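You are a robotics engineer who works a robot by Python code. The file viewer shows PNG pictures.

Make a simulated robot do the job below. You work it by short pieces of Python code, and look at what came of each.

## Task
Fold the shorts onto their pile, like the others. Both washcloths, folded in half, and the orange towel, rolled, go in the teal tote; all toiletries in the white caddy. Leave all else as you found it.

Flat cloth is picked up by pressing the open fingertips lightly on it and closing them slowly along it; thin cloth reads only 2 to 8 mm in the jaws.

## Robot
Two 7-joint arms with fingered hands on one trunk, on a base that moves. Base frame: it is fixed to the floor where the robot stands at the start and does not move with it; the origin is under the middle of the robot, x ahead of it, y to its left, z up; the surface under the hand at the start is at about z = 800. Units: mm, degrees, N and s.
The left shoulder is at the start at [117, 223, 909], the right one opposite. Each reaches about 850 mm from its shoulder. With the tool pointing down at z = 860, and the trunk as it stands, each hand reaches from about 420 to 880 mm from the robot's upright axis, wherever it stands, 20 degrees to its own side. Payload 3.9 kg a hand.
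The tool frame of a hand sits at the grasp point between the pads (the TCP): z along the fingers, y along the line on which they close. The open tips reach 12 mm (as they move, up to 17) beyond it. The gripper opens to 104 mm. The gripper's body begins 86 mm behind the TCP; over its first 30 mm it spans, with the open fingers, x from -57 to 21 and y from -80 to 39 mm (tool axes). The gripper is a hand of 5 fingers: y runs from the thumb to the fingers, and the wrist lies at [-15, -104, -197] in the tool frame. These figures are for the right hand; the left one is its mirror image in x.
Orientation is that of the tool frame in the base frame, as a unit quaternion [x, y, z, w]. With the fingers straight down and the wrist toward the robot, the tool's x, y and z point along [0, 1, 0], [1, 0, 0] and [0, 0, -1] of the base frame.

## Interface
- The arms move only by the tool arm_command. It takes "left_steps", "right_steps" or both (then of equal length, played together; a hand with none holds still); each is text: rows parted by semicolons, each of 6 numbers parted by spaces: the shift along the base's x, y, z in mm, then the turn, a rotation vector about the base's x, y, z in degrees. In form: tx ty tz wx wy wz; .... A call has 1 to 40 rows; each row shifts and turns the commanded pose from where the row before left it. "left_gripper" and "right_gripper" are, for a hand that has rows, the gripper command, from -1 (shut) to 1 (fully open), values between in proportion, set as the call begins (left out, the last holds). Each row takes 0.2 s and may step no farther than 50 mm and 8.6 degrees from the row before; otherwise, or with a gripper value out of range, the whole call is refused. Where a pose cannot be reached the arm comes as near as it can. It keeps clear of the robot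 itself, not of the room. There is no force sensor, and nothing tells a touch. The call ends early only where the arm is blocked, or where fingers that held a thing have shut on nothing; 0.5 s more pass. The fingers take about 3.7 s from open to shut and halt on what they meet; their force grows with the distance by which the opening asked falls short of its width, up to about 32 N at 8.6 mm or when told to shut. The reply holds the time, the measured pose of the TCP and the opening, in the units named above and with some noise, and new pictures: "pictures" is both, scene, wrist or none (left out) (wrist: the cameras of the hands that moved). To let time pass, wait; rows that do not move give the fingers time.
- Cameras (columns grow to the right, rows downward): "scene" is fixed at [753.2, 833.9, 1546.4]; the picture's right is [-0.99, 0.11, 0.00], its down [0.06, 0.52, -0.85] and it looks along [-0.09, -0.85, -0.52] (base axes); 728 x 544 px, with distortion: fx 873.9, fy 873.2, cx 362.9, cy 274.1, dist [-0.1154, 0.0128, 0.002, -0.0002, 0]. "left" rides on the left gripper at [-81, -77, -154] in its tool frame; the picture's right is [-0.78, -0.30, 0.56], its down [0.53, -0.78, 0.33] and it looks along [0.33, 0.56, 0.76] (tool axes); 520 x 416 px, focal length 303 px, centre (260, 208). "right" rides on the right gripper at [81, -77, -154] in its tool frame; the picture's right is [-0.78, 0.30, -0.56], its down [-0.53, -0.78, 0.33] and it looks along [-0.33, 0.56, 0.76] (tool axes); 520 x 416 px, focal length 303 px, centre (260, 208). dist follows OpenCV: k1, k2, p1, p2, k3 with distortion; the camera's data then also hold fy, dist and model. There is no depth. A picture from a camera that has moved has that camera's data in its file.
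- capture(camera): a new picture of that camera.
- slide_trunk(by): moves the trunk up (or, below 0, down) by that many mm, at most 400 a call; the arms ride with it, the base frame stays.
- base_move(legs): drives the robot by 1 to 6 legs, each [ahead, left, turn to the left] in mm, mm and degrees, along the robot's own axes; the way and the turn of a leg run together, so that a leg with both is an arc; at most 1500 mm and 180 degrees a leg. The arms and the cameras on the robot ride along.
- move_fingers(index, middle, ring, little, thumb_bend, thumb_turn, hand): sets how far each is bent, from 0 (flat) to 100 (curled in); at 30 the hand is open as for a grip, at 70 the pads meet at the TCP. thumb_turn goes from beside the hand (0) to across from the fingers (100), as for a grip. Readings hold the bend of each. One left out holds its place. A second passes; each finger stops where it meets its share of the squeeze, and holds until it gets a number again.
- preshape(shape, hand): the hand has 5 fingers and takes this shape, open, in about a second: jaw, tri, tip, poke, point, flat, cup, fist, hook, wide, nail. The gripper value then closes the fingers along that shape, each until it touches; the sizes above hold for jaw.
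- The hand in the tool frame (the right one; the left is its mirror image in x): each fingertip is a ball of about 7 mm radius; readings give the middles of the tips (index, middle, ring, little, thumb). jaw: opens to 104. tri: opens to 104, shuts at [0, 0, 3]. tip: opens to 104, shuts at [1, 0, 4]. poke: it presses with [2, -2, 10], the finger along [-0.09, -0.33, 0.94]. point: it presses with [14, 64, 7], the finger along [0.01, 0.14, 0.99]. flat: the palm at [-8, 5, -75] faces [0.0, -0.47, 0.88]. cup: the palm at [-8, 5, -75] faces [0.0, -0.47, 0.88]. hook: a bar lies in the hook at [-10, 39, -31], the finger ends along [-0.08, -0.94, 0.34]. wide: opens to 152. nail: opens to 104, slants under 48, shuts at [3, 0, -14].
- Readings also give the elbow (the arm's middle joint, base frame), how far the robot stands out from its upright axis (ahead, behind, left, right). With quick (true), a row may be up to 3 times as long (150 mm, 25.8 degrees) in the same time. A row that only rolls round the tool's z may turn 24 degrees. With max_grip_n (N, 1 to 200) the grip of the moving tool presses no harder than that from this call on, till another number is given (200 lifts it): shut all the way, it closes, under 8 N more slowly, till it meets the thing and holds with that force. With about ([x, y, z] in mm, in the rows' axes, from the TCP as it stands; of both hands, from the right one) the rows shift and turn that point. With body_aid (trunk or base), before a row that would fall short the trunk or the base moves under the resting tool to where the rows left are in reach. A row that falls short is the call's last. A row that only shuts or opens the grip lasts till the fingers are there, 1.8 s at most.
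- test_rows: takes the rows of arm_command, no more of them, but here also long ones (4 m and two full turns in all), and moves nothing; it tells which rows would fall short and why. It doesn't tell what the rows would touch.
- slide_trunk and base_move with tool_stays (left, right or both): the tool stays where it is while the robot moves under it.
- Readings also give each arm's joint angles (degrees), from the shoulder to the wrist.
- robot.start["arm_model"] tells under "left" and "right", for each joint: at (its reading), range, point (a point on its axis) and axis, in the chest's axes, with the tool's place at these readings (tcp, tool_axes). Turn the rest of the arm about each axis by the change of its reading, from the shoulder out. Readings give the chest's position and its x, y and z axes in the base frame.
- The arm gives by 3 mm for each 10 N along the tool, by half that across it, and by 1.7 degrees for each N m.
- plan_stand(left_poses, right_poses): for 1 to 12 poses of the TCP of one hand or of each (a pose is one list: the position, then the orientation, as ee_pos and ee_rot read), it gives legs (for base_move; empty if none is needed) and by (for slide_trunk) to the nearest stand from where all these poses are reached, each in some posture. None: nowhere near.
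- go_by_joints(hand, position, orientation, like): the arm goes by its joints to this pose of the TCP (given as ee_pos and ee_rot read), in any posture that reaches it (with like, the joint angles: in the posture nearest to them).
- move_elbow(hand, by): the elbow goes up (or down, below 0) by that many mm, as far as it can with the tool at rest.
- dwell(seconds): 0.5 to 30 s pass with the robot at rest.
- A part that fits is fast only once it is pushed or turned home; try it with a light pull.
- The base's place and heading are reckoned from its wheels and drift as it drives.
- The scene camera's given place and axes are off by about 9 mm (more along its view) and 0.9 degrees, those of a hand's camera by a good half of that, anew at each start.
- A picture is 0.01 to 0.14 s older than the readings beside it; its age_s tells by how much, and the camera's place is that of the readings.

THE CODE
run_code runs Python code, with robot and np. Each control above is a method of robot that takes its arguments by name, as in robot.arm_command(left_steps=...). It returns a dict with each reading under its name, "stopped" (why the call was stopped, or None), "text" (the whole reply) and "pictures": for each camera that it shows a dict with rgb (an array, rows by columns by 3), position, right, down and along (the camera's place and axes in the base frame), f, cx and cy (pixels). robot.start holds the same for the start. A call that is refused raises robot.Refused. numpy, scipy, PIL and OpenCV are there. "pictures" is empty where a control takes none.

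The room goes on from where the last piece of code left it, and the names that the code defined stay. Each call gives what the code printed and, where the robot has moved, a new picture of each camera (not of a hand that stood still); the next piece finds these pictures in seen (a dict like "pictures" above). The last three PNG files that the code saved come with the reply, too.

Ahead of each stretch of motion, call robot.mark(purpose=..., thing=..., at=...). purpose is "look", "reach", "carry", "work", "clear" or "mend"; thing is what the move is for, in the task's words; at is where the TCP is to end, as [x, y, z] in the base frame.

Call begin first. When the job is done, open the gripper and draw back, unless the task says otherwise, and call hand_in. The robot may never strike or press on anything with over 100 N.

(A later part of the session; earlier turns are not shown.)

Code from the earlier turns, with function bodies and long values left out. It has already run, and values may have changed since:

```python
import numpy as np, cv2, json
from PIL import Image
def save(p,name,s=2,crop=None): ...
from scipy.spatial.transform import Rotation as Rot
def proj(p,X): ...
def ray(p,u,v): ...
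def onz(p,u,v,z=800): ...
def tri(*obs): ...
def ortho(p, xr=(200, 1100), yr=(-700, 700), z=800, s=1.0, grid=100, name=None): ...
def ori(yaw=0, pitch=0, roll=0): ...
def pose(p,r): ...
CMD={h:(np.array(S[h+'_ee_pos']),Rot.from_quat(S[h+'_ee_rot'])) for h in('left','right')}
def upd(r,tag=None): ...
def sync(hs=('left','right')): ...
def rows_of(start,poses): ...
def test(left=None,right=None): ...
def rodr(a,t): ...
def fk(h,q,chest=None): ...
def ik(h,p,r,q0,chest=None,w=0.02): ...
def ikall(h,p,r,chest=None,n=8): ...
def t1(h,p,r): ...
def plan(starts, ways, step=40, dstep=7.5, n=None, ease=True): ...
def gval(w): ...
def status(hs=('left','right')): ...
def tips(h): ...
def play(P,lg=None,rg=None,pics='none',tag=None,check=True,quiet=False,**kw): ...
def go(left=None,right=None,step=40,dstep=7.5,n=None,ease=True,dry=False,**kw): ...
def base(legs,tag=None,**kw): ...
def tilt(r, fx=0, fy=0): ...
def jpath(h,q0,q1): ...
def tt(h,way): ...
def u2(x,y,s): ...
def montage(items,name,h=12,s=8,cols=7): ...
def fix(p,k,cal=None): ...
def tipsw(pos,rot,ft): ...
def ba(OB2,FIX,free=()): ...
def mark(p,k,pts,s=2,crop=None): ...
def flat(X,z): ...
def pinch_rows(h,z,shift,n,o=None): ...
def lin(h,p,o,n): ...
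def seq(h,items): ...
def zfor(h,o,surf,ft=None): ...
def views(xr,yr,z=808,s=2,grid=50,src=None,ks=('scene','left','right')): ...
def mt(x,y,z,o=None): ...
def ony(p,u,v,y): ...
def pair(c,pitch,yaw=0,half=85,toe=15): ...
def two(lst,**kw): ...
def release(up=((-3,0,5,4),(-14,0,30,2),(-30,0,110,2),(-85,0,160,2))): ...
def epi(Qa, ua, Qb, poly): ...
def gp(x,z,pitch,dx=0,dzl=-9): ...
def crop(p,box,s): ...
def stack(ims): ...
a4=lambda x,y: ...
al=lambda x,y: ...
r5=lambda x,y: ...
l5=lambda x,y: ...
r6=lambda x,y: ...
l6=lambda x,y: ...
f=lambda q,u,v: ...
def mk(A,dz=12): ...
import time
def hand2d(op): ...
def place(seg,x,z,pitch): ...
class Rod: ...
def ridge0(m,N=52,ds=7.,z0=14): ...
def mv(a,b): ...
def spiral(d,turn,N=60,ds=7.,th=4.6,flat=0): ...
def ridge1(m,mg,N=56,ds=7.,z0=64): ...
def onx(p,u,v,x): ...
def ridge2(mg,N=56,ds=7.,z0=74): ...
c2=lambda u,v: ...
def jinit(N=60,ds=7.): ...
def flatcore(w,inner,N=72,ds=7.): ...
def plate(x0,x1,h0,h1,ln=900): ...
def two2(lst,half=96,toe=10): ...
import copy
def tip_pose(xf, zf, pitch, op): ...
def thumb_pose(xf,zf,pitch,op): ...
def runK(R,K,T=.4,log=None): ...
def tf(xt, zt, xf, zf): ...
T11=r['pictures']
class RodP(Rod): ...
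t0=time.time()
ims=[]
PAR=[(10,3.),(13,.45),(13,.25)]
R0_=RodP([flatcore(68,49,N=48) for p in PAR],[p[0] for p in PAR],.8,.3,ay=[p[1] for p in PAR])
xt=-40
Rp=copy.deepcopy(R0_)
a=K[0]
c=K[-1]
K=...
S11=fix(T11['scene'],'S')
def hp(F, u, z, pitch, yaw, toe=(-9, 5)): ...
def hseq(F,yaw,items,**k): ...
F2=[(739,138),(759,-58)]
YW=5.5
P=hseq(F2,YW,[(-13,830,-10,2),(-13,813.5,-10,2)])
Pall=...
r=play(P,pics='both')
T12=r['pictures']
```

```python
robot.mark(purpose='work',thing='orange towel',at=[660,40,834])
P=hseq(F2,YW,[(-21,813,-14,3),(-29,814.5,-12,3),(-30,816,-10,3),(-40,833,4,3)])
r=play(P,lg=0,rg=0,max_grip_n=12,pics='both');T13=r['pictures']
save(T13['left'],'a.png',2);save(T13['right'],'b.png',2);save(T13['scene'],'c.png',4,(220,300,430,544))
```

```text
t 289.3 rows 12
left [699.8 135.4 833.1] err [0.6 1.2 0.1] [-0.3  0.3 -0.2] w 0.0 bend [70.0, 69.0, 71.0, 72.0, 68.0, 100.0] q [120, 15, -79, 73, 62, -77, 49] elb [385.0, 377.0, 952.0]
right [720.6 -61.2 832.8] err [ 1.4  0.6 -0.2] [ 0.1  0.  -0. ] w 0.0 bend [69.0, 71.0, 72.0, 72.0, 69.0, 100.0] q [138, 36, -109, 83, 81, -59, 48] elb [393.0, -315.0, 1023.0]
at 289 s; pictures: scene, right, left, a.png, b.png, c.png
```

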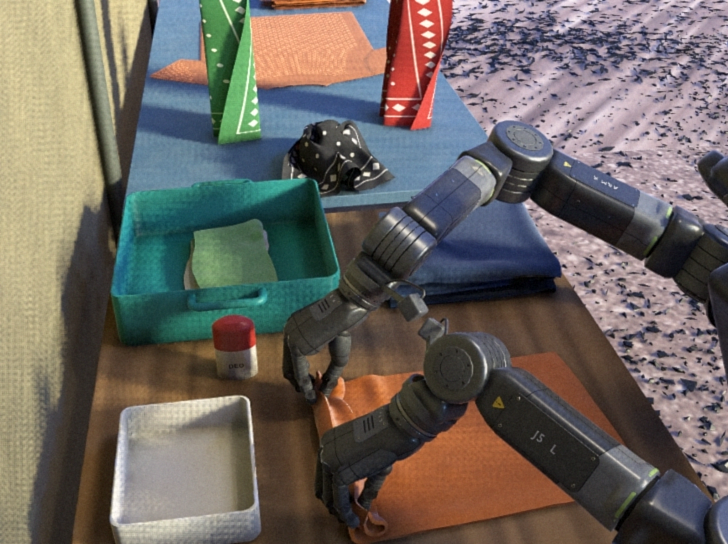

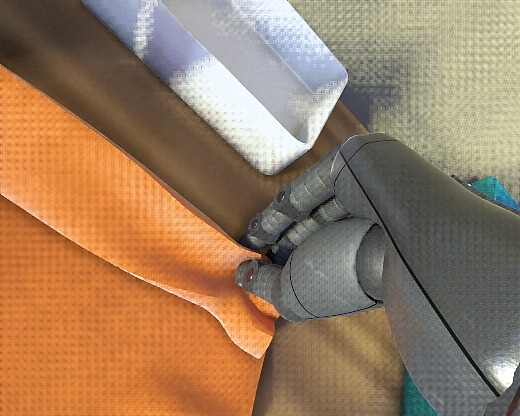

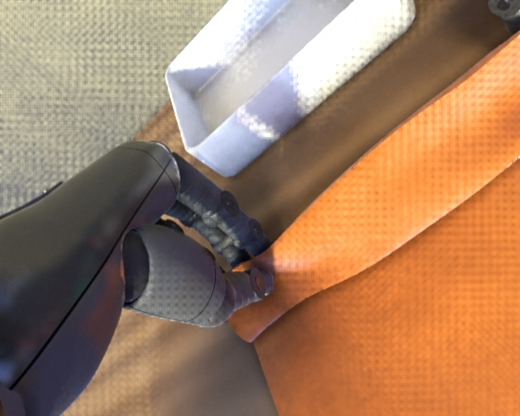

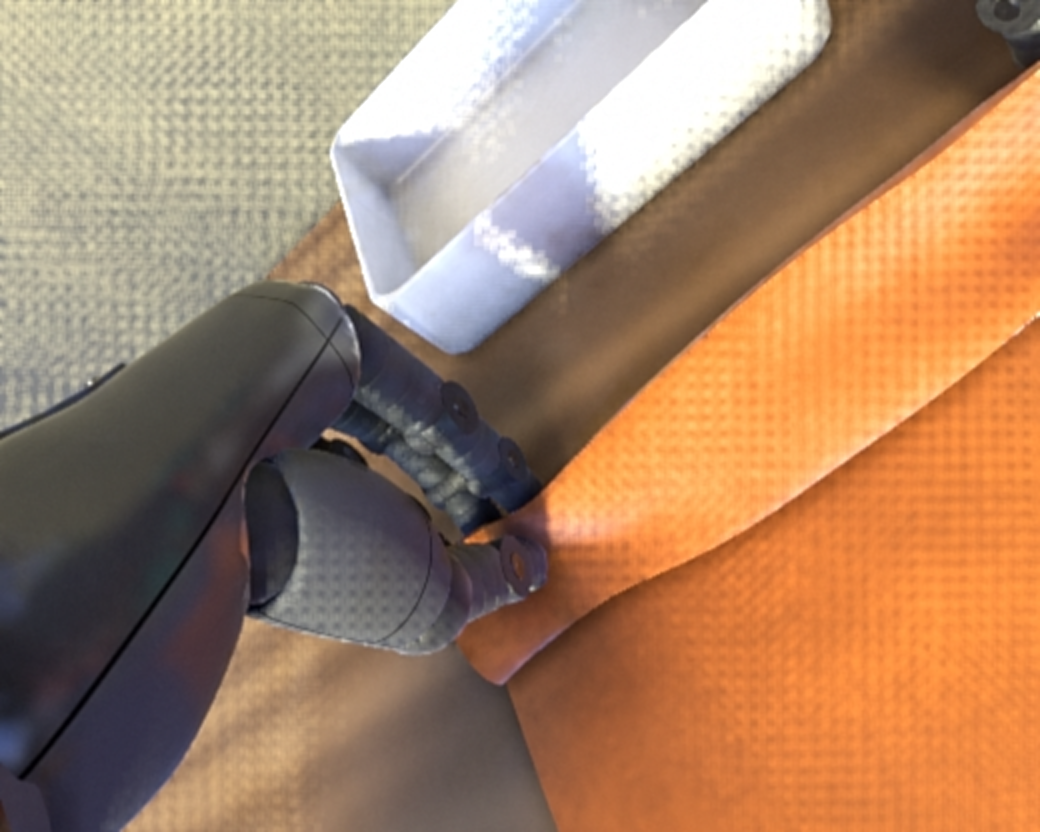

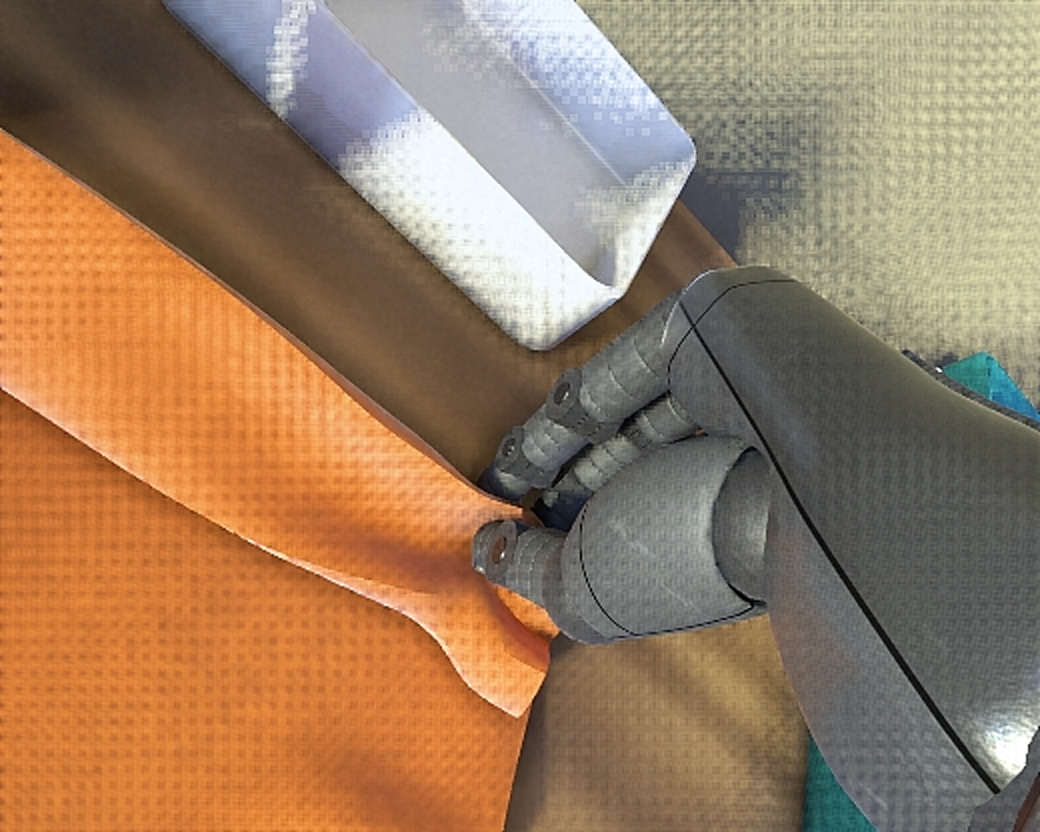

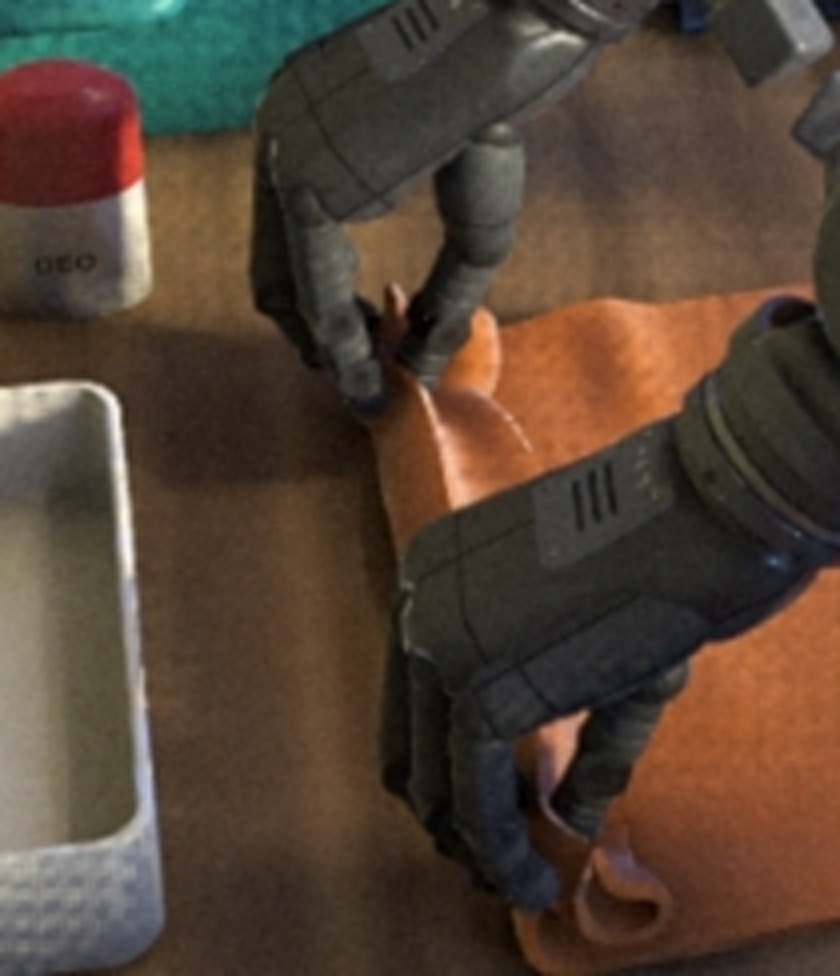

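```python
im=np.mean([robot.capture(camera='scene')['pictures']['scene']['rgb'] for i in range(6)],0).astype(np.uint8)
def boost(im,g=1.8): return np.clip((im/255.)**0.75*255*g/1.3,0,255).astype(np.uint8)
save(boost(im),'a.png',11,(325,475,405,544))
S13=fix(T13['scene'],'S')
print([ony(S13,220+u/4,300+v/4,190).round()[[0,2]].tolist() for u,v in[(515,930),(535,968),(600,850),(580,900),(600,940),(640,942),(668,915),(640,870),(620,830)]])
print(onz(S13,556,353,802).round())
```

```text
[[701.0, 817.0], [696.0, 801.0], [677.0, 846.0], [683.0, 827.0], [678.0, 810.0], [667.0, 808.0], [659.0, 818.0], [667.0, 837.0], [672.0, 853.0]]
[ 374. -117.  802.]
at 289 s; pictures: a.png
```

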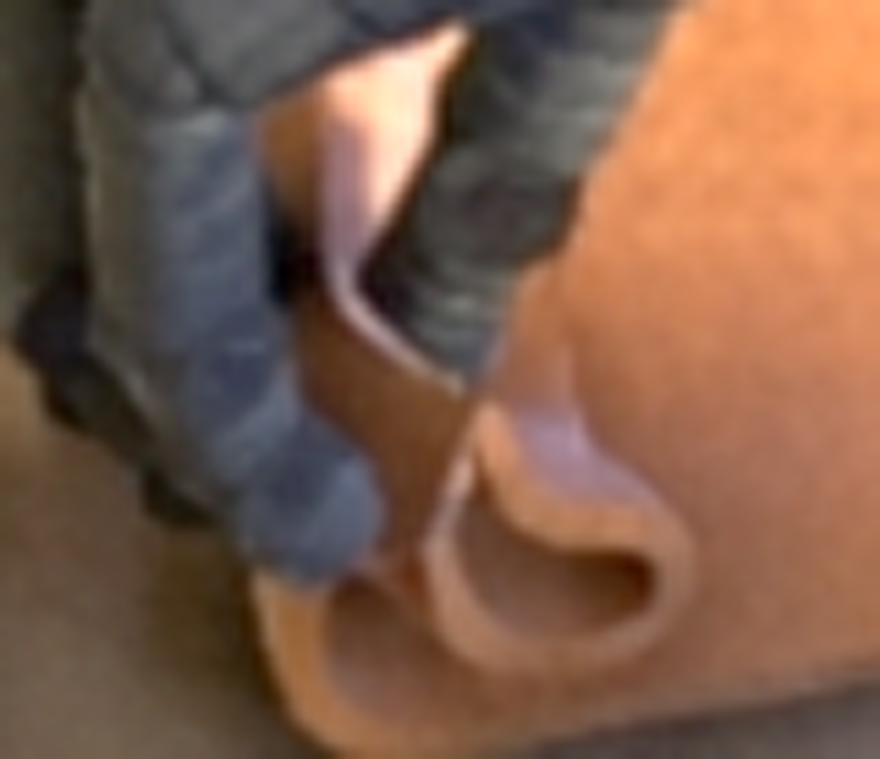

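```python
P=hseq(F2,YW,[(-56,840,14,2),(-78,840,26,2),(-92,835,33,2)])
r=play(P,pics='both');T14=r['pictures']
def avg(n=5): return np.mean([robot.capture(camera='scene')['pictures']['scene']['rgb'] for i in range(n)],0).astype(np.uint8)
save(T14['left'],'a.png',2);save(T14['right'],'b.png',2);save(boost(avg()),'c.png',6,(310,380,460,544))
```

```text
t 291.1 rows 6
left [647.7 130.1 834.5] err [ 0.3  0.9 -0.5] [-0.  -0.1 -0.1] w 0.0 bend [69.0, 68.0, 71.0, 72.0, 68.0, 100.0] q [116, 26, -87, 109, 26, -79, 77] elb [363.0, 433.0, 929.0]
right [668.6 -66.3 834.8] err [ 1.2  0.5 -0.2] [ 0.   0.1 -0.1] w 0.0 bend [67.0, 70.0, 72.0, 72.0, 70.0, 100.0] q [137, 50, -113, 118, 30, -60, 87] elb [355.0, -383.0, 996.0]
at 291 s; pictures: scene, right, left, a.png, b.png, c.png
```

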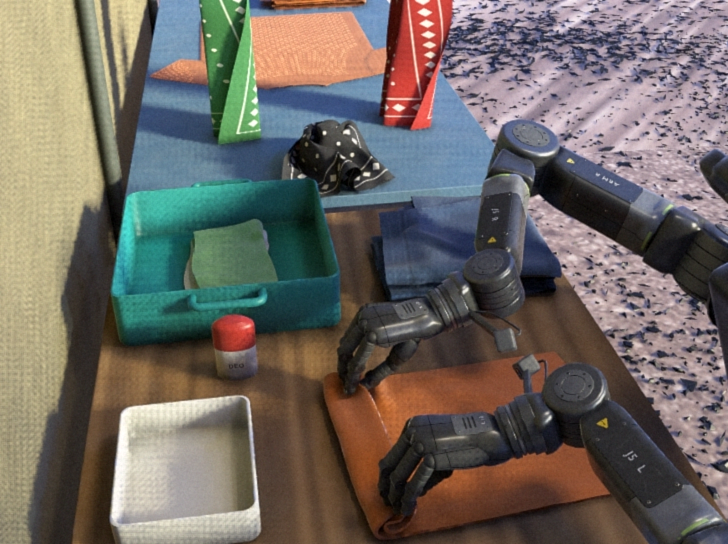

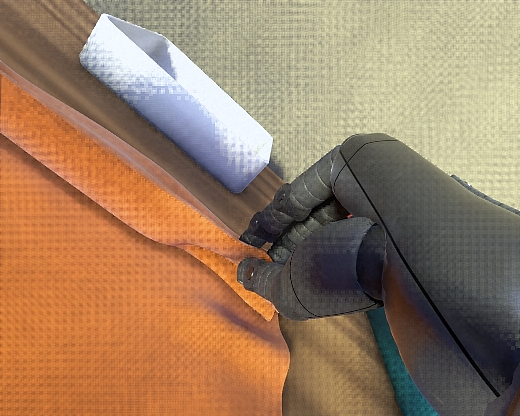

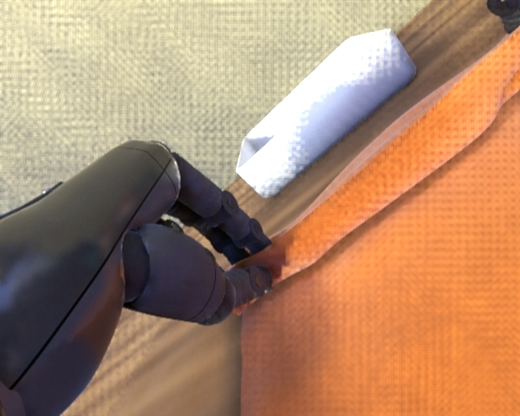

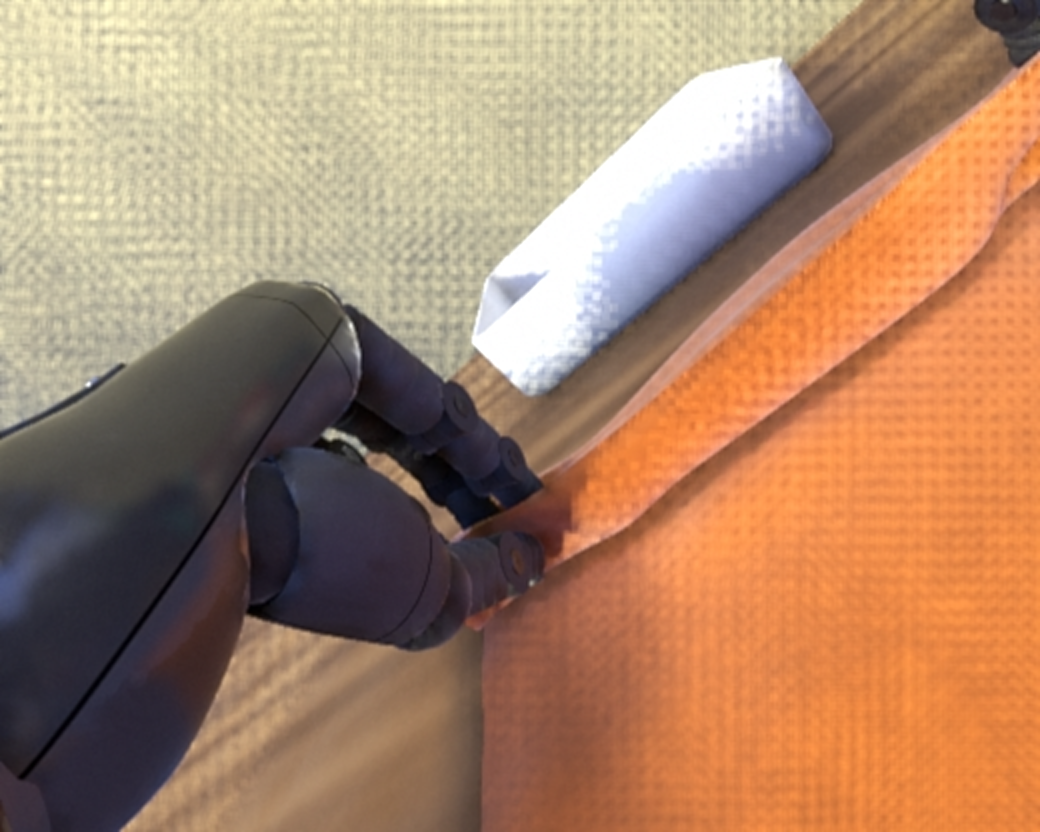

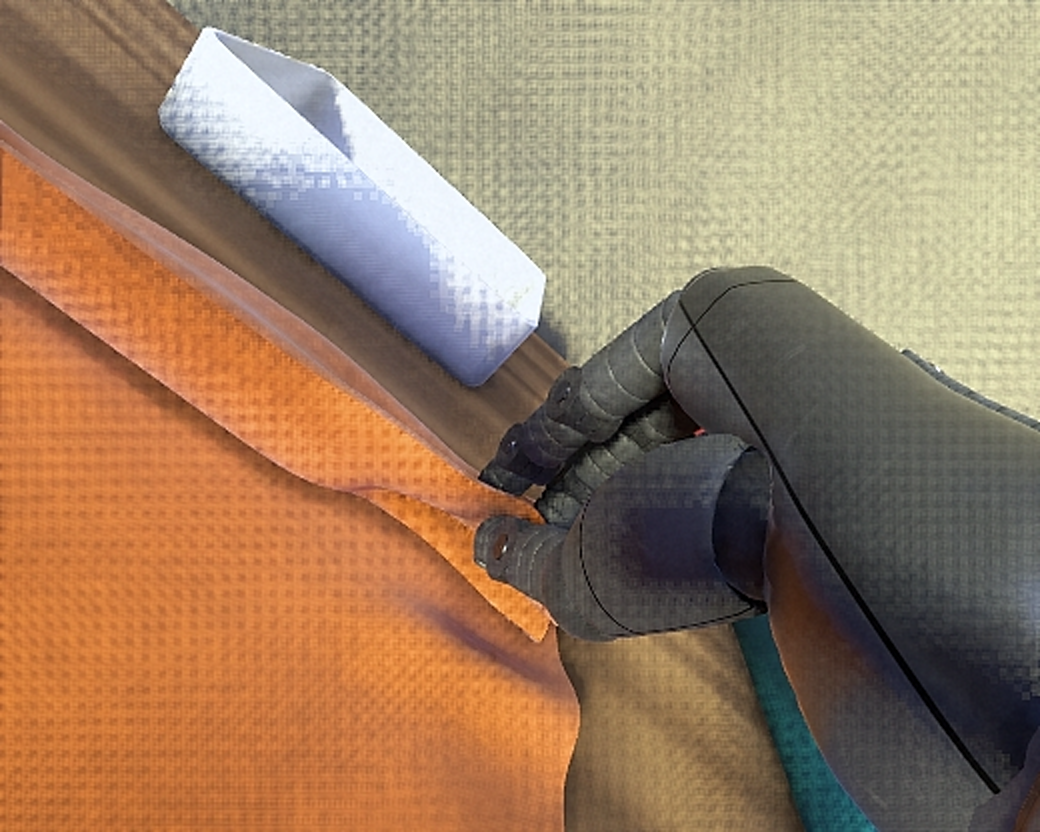

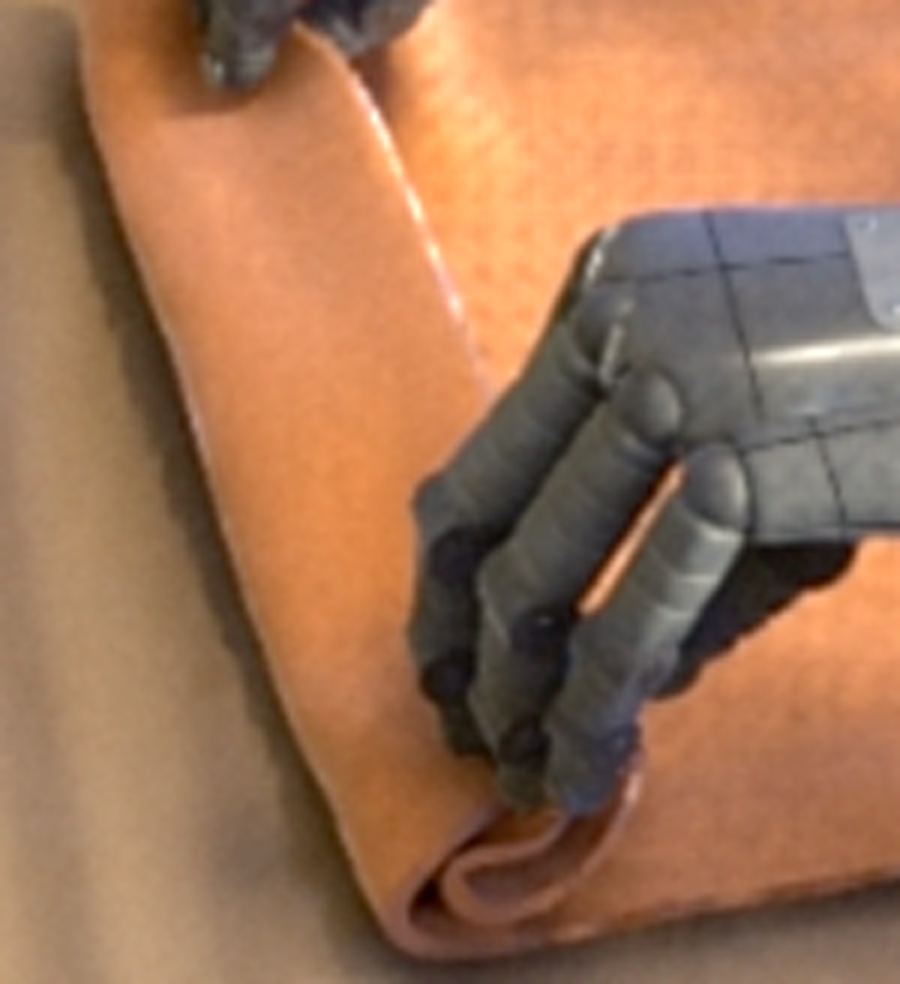

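```python
P=hseq(F2,YW,[((-99,-103),828,32,2)])
r=play(P)
P=hseq(F2,YW,[((-106,-110),833,30,3),((-110,-114),850,22,2),((-90,-92),868,6,3),((-68,-70),868,-10,3)])
robot.mark(purpose='reach',thing='orange towel',at=[670,40,820])
r=play(P,lg=40,rg=40,pics='both');T15=r['pictures']
def look(T,xr,z=815):
    L,R=fix(T['left'],'L'),fix(T['right'],'R')
    a=ortho(L,xr,(-150,220),z=z,s=2.6,grid=25);b=ortho(R,xr,(-150,220),z=z,s=2.6,grid=25)
    Image.fromarray(np.vstack([a,b])).save('a.png')
look(T15,(590,770));save(boost(avg()),'c.png',6,(310,380,460,544))
```

```text
t 291.9 rows 2
left [640.2 129.6 828.3] err [-0.3  1.1  0.3] [-0.   0.  -0.2] w 0.0 bend [68.0, 68.0, 71.0, 72.0, 68.0, 100.0] q [115, 26, -87, 110, 26, -80, 77] elb [363.0, 434.0, 927.0]
right [657.8 -67.7 827.7] err [ 1.3  0.2 -0.3] [-0.2 -0.2  0.2] w 0.0 bend [67.0, 70.0, 72.0, 72.0, 70.0, 100.0] q [136, 51, -113, 120, 30, -61, 87] elb [353.0, -386.0, 993.0]
t 295.0 rows 11
left [671.9 132.5 867.9] err [ 0.6  1.  -0.1] [-0.1  0.2  0.1] w 40.8 bend [55.0, 55.0, 54.0, 54.0, 54.0, 100.0] q [124, 10, -75, 60, 75, -89, 40] elb [388.0, 348.0, 978.0]
right [690.9 -64.6 867.6] err [ 1.6  0.1 -0.4] [0.1 0.1 0.2] w 41.2 bend [55.0, 55.0, 55.0, 55.0, 54.0, 100.0] q [141, 32, -106, 72, 98, -74, 36] elb [396.0, -293.0, 1040.0]
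at 295 s; pictures: scene, right, left, a.png, c.png
```

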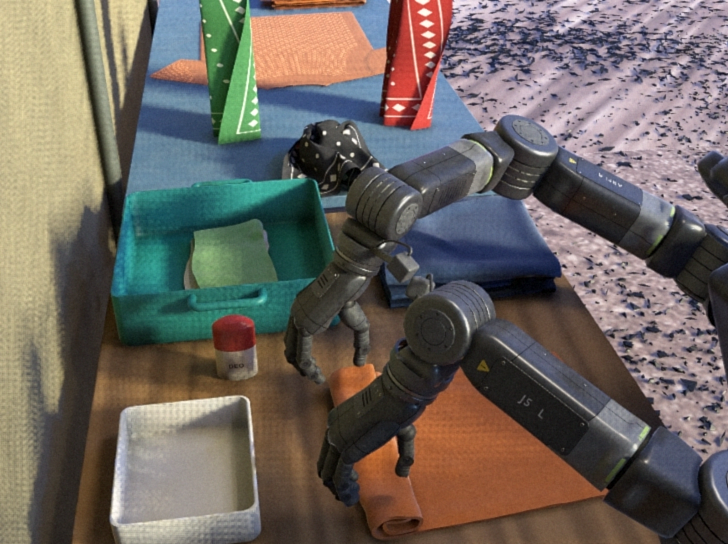

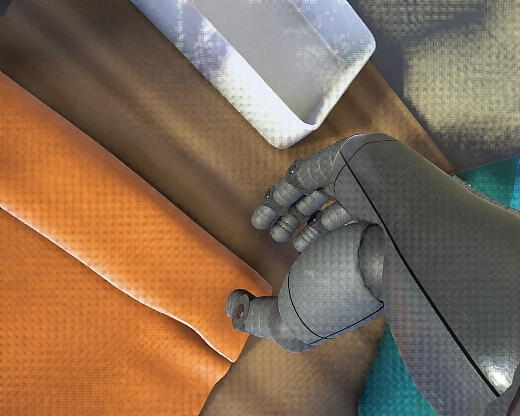

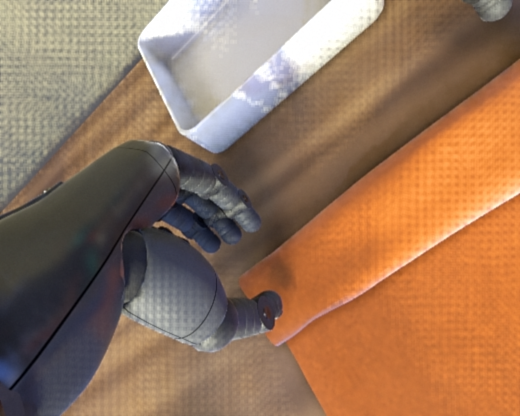

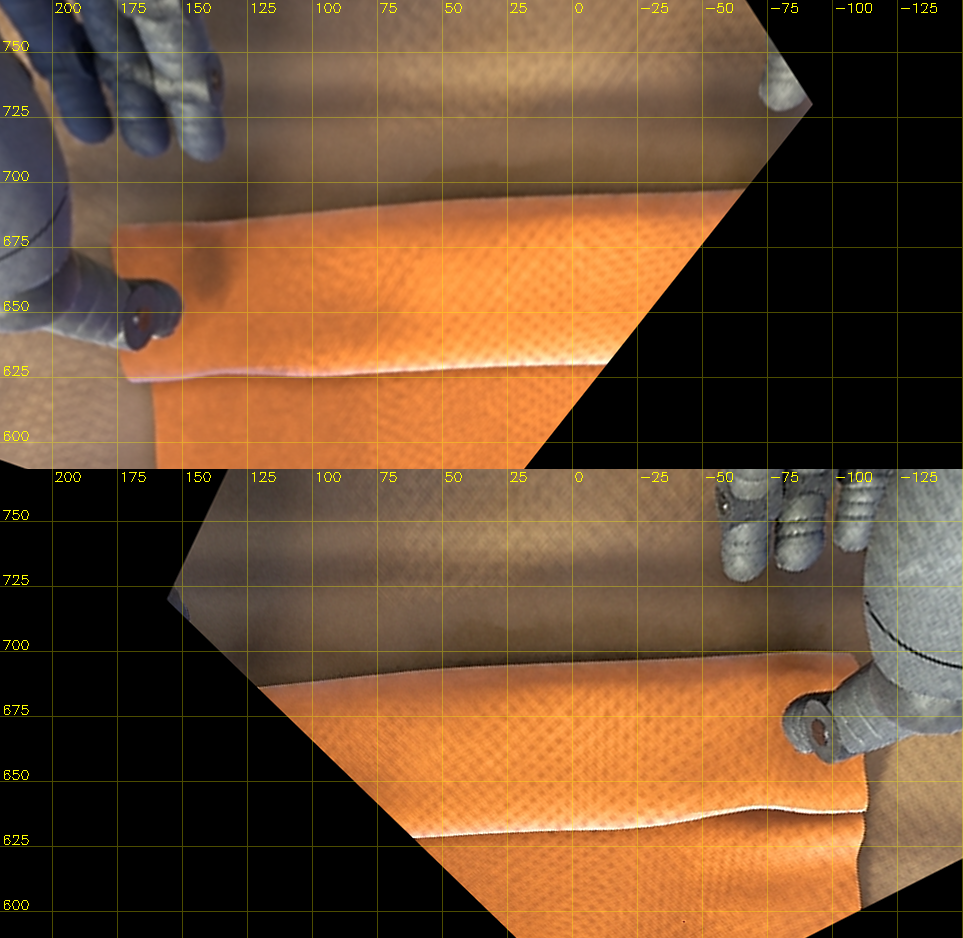

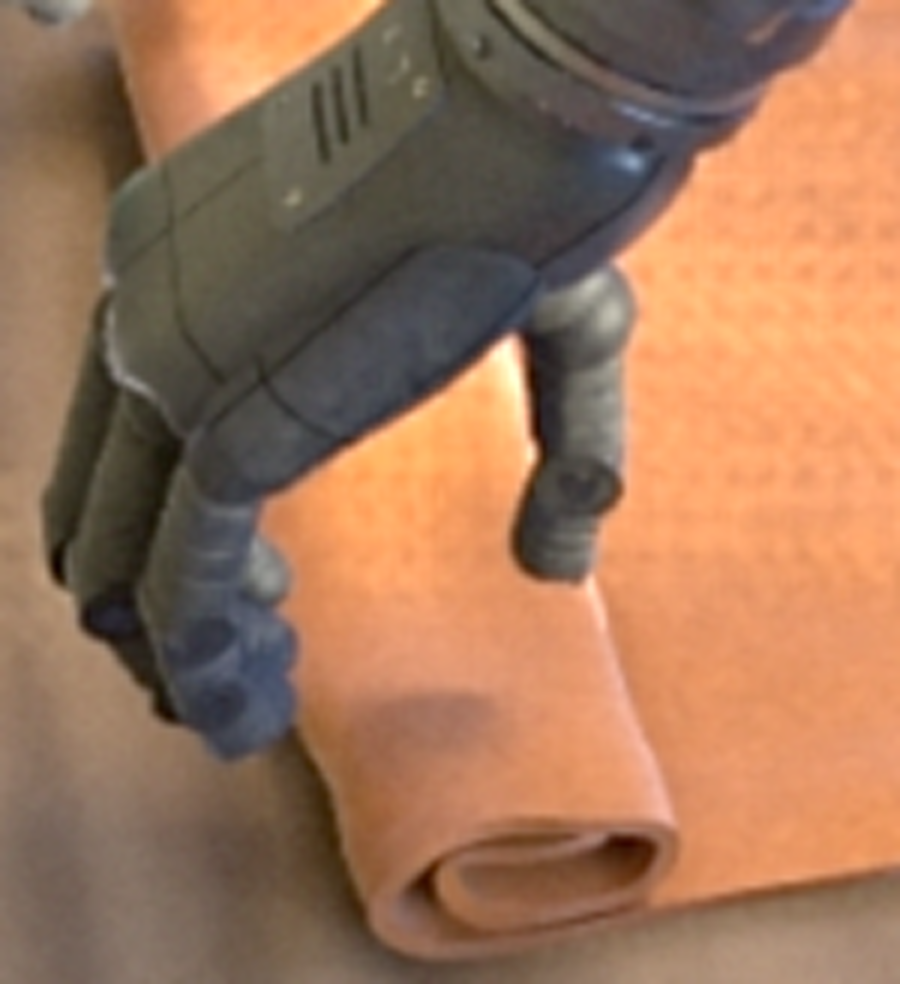

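```python
F3=[(686,127),(699,-68)];YW=4.5
P1=hseq(F3,YW,[(-13,838,-16,2),(-13,816.5,-16,2)])
P0=dict(CMD)
Pall=hseq(F3,YW,[(-13,838,-16,2),(-13,816.5,-16,2),(-21,816,-21,3),(-29,818,-19,3),(-30,820,-16,3),(-40,837,0,3),(-60,847,12,2),(-86,847,24,2),((-108,-104),840,32,2)])
test(**Pall)
r=play(P1);print(tips('left').round(),tips('right').round())
robot.mark(purpose='work',thing='orange towel',at=[580,30,835])
P=hseq(F3,YW,[(-21,816,-21,3),(-29,818,-19,3),(-30,820,-16,3),(-40,837,0,3)])
r=play(P,lg=0,rg=0,max_grip_n=12,pics='both');T16=r['pictures']
save(T16['left'],'a.png',2);save(T16['right'],'b.png',2);save(boost(avg()),'c.png',6,(310,370,470,544))
```

```text
every row is in reach
left fingertips at the last pose, as now bent (base frame): [[603.0, 111.0, 850.0], [604.0, 128.0, 851.0], [604.0, 143.0, 857.0], [600.0, 157.0, 869.0], [556.0, 121.0, 823.0]]
right fingertips at the last pose, as now bent (base frame): [[620.0, -66.0, 851.0], [623.0, -82.0, 852.0], [624.0, -99.0, 856.0], [621.0, -114.0, 868.0], [575.0, -80.0, 823.0]]
t 296.2 rows 4
left [673.5 127.1 818.4] err [0.5 1.1 1.9] [-0.1  0.   0.1] w 40.8 bend [55.0, 55.0, 54.0, 54.0, 54.0, 100.0] q [119, 7, -76, 55, 76, -88, 37] elb [395.0, 334.0, 954.0]
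right [687.7 -68.6 818. ] err [1.7 0.4 1.5] [ 0.1 -0.1 -0. ] w 40.8 bend [56.0, 55.0, 55.0, 55.0, 54.0, 100.0] q [136, 31, -108, 70, 100, -74, 35] elb [407.0, -288.0, 1022.0]
[[697. 119. 808.]
 [699. 136. 807.]
 [702. 152. 809.]
 [709. 166. 819.]
 [646. 130. 824.]] [[ 711.  -59.  808.]
 [ 714.  -74.  808.]
 [ 719.  -92.  810.]
 [ 726. -107.  820.]
 [ 661.  -72.  823.]]
t 299.3 rows 12
left [646.1 124.2 837.4] err [-0.   0.3  0.4] [-0.1 -0.1  0.2] w 0.0 bend [68.0, 69.0, 72.0, 72.0, 66.0, 100.0] q [120, 18, -78, 83, 66, -83, 54] elb [379.0, 392.0, 956.0]
right [660.8 -70.5 837.1] err [1.7 0.6 0.1] [-0.2 -0.  -0.2] w 0.0 bend [69.0, 70.0, 72.0, 72.0, 65.0, 100.0] q [144, 41, -111, 95, 84, -64, 54] elb [370.0, -341.0, 1037.0]
at 300 s; pictures: scene, right, left, a.png, b.png, c.png
```

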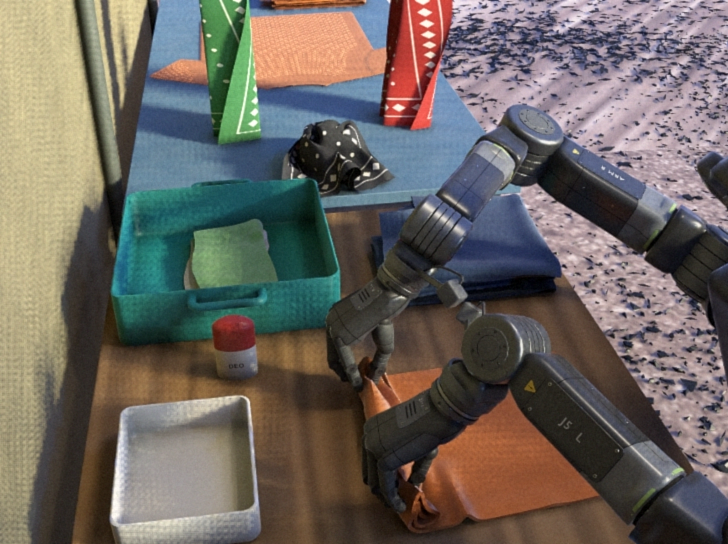

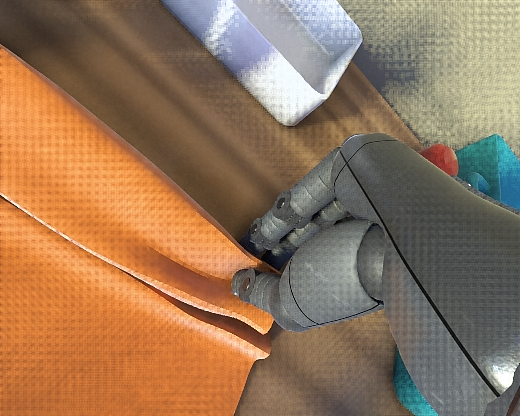

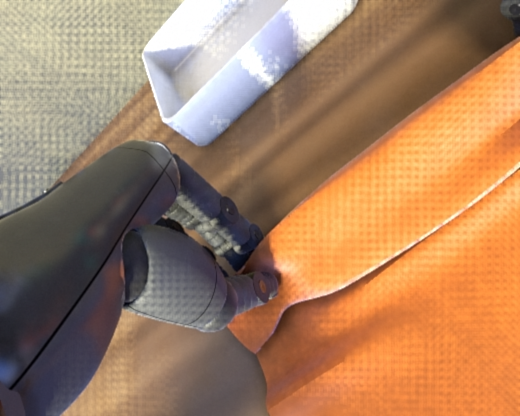

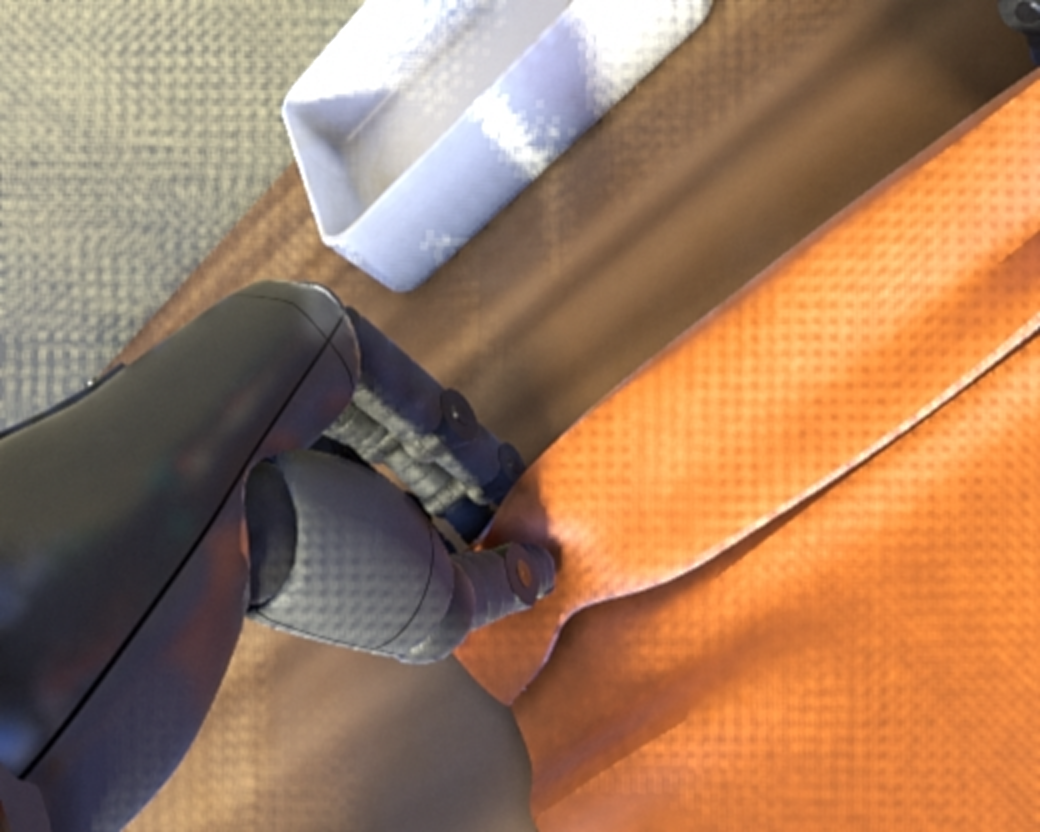

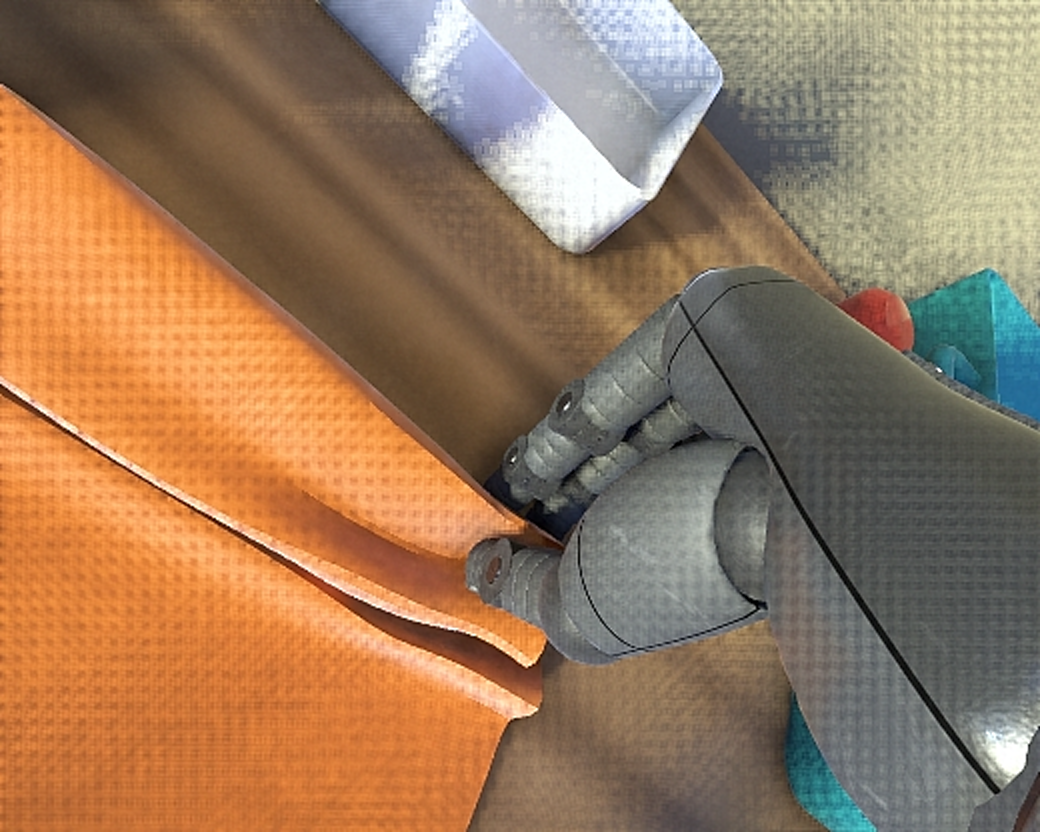

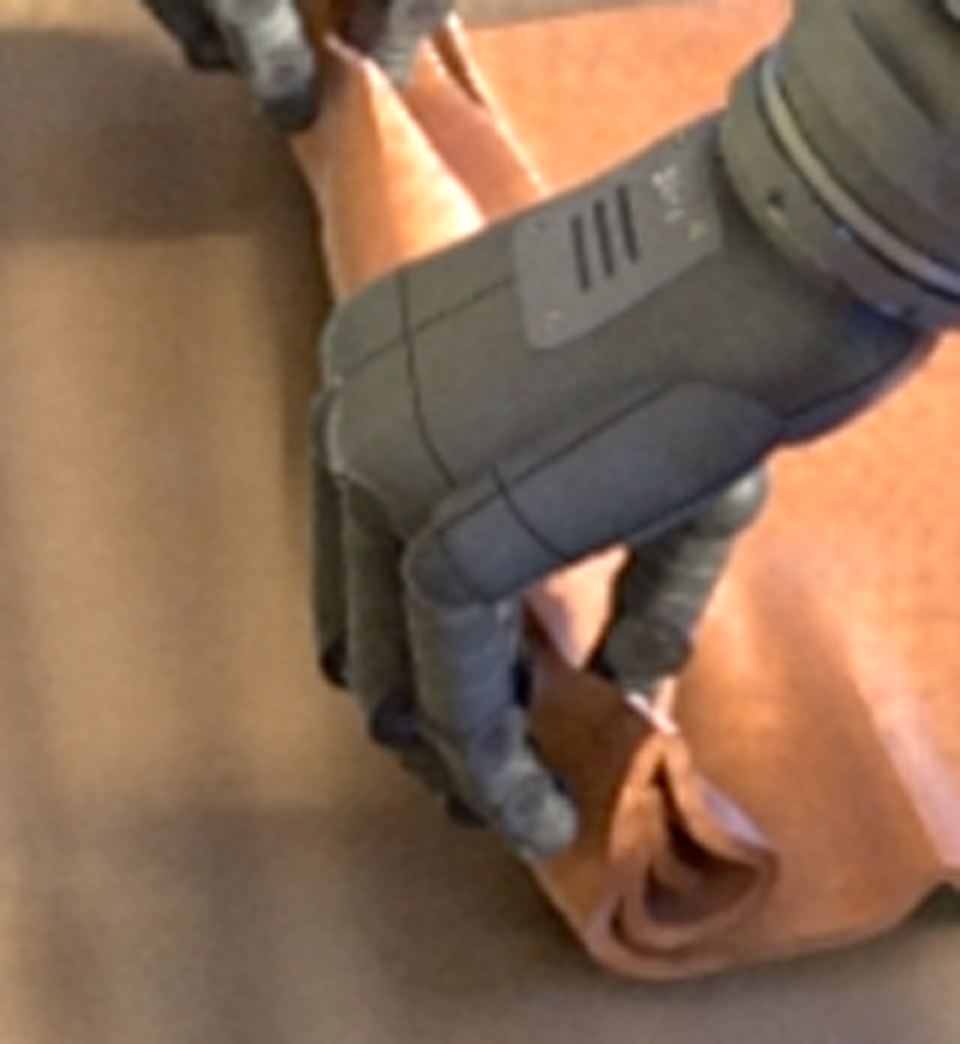

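```python
P=hseq(F3,YW,[(-33,855,4,2),(-56,856,12,2),(-84,850,23,2),((-106,-102),840,32,2)])
r=play(P,pics='both');T17=r['pictures']
save(T17['left'],'a.png',2);save(T17['right'],'b.png',2);save(boost(avg()),'c.png',6,(350,370,510,544))
```

```text
t 301.6 rows 8
left [580.6 119.2 840.2] err [0.3 0.5 0.2] [-0.1 -0.2 -0.1] w 0.0 bend [67.0, 68.0, 72.0, 72.0, 66.0, 100.0] q [118, 27, -87, 122, 29, -88, 82] elb [360.0, 438.0, 941.0]
right [598.5 -76.  840.3] err [1.2 0.  0.3] [ 0.2  0.2 -0.1] w 0.0 bend [67.0, 70.0, 72.0, 72.0, 66.0, 100.0] q [144, 55, -115, 133, 32, -68, 91] elb [329.0, -403.0, 1008.0]
at 302 s; pictures: scene, right, left, a.png, b.png, c.png
```

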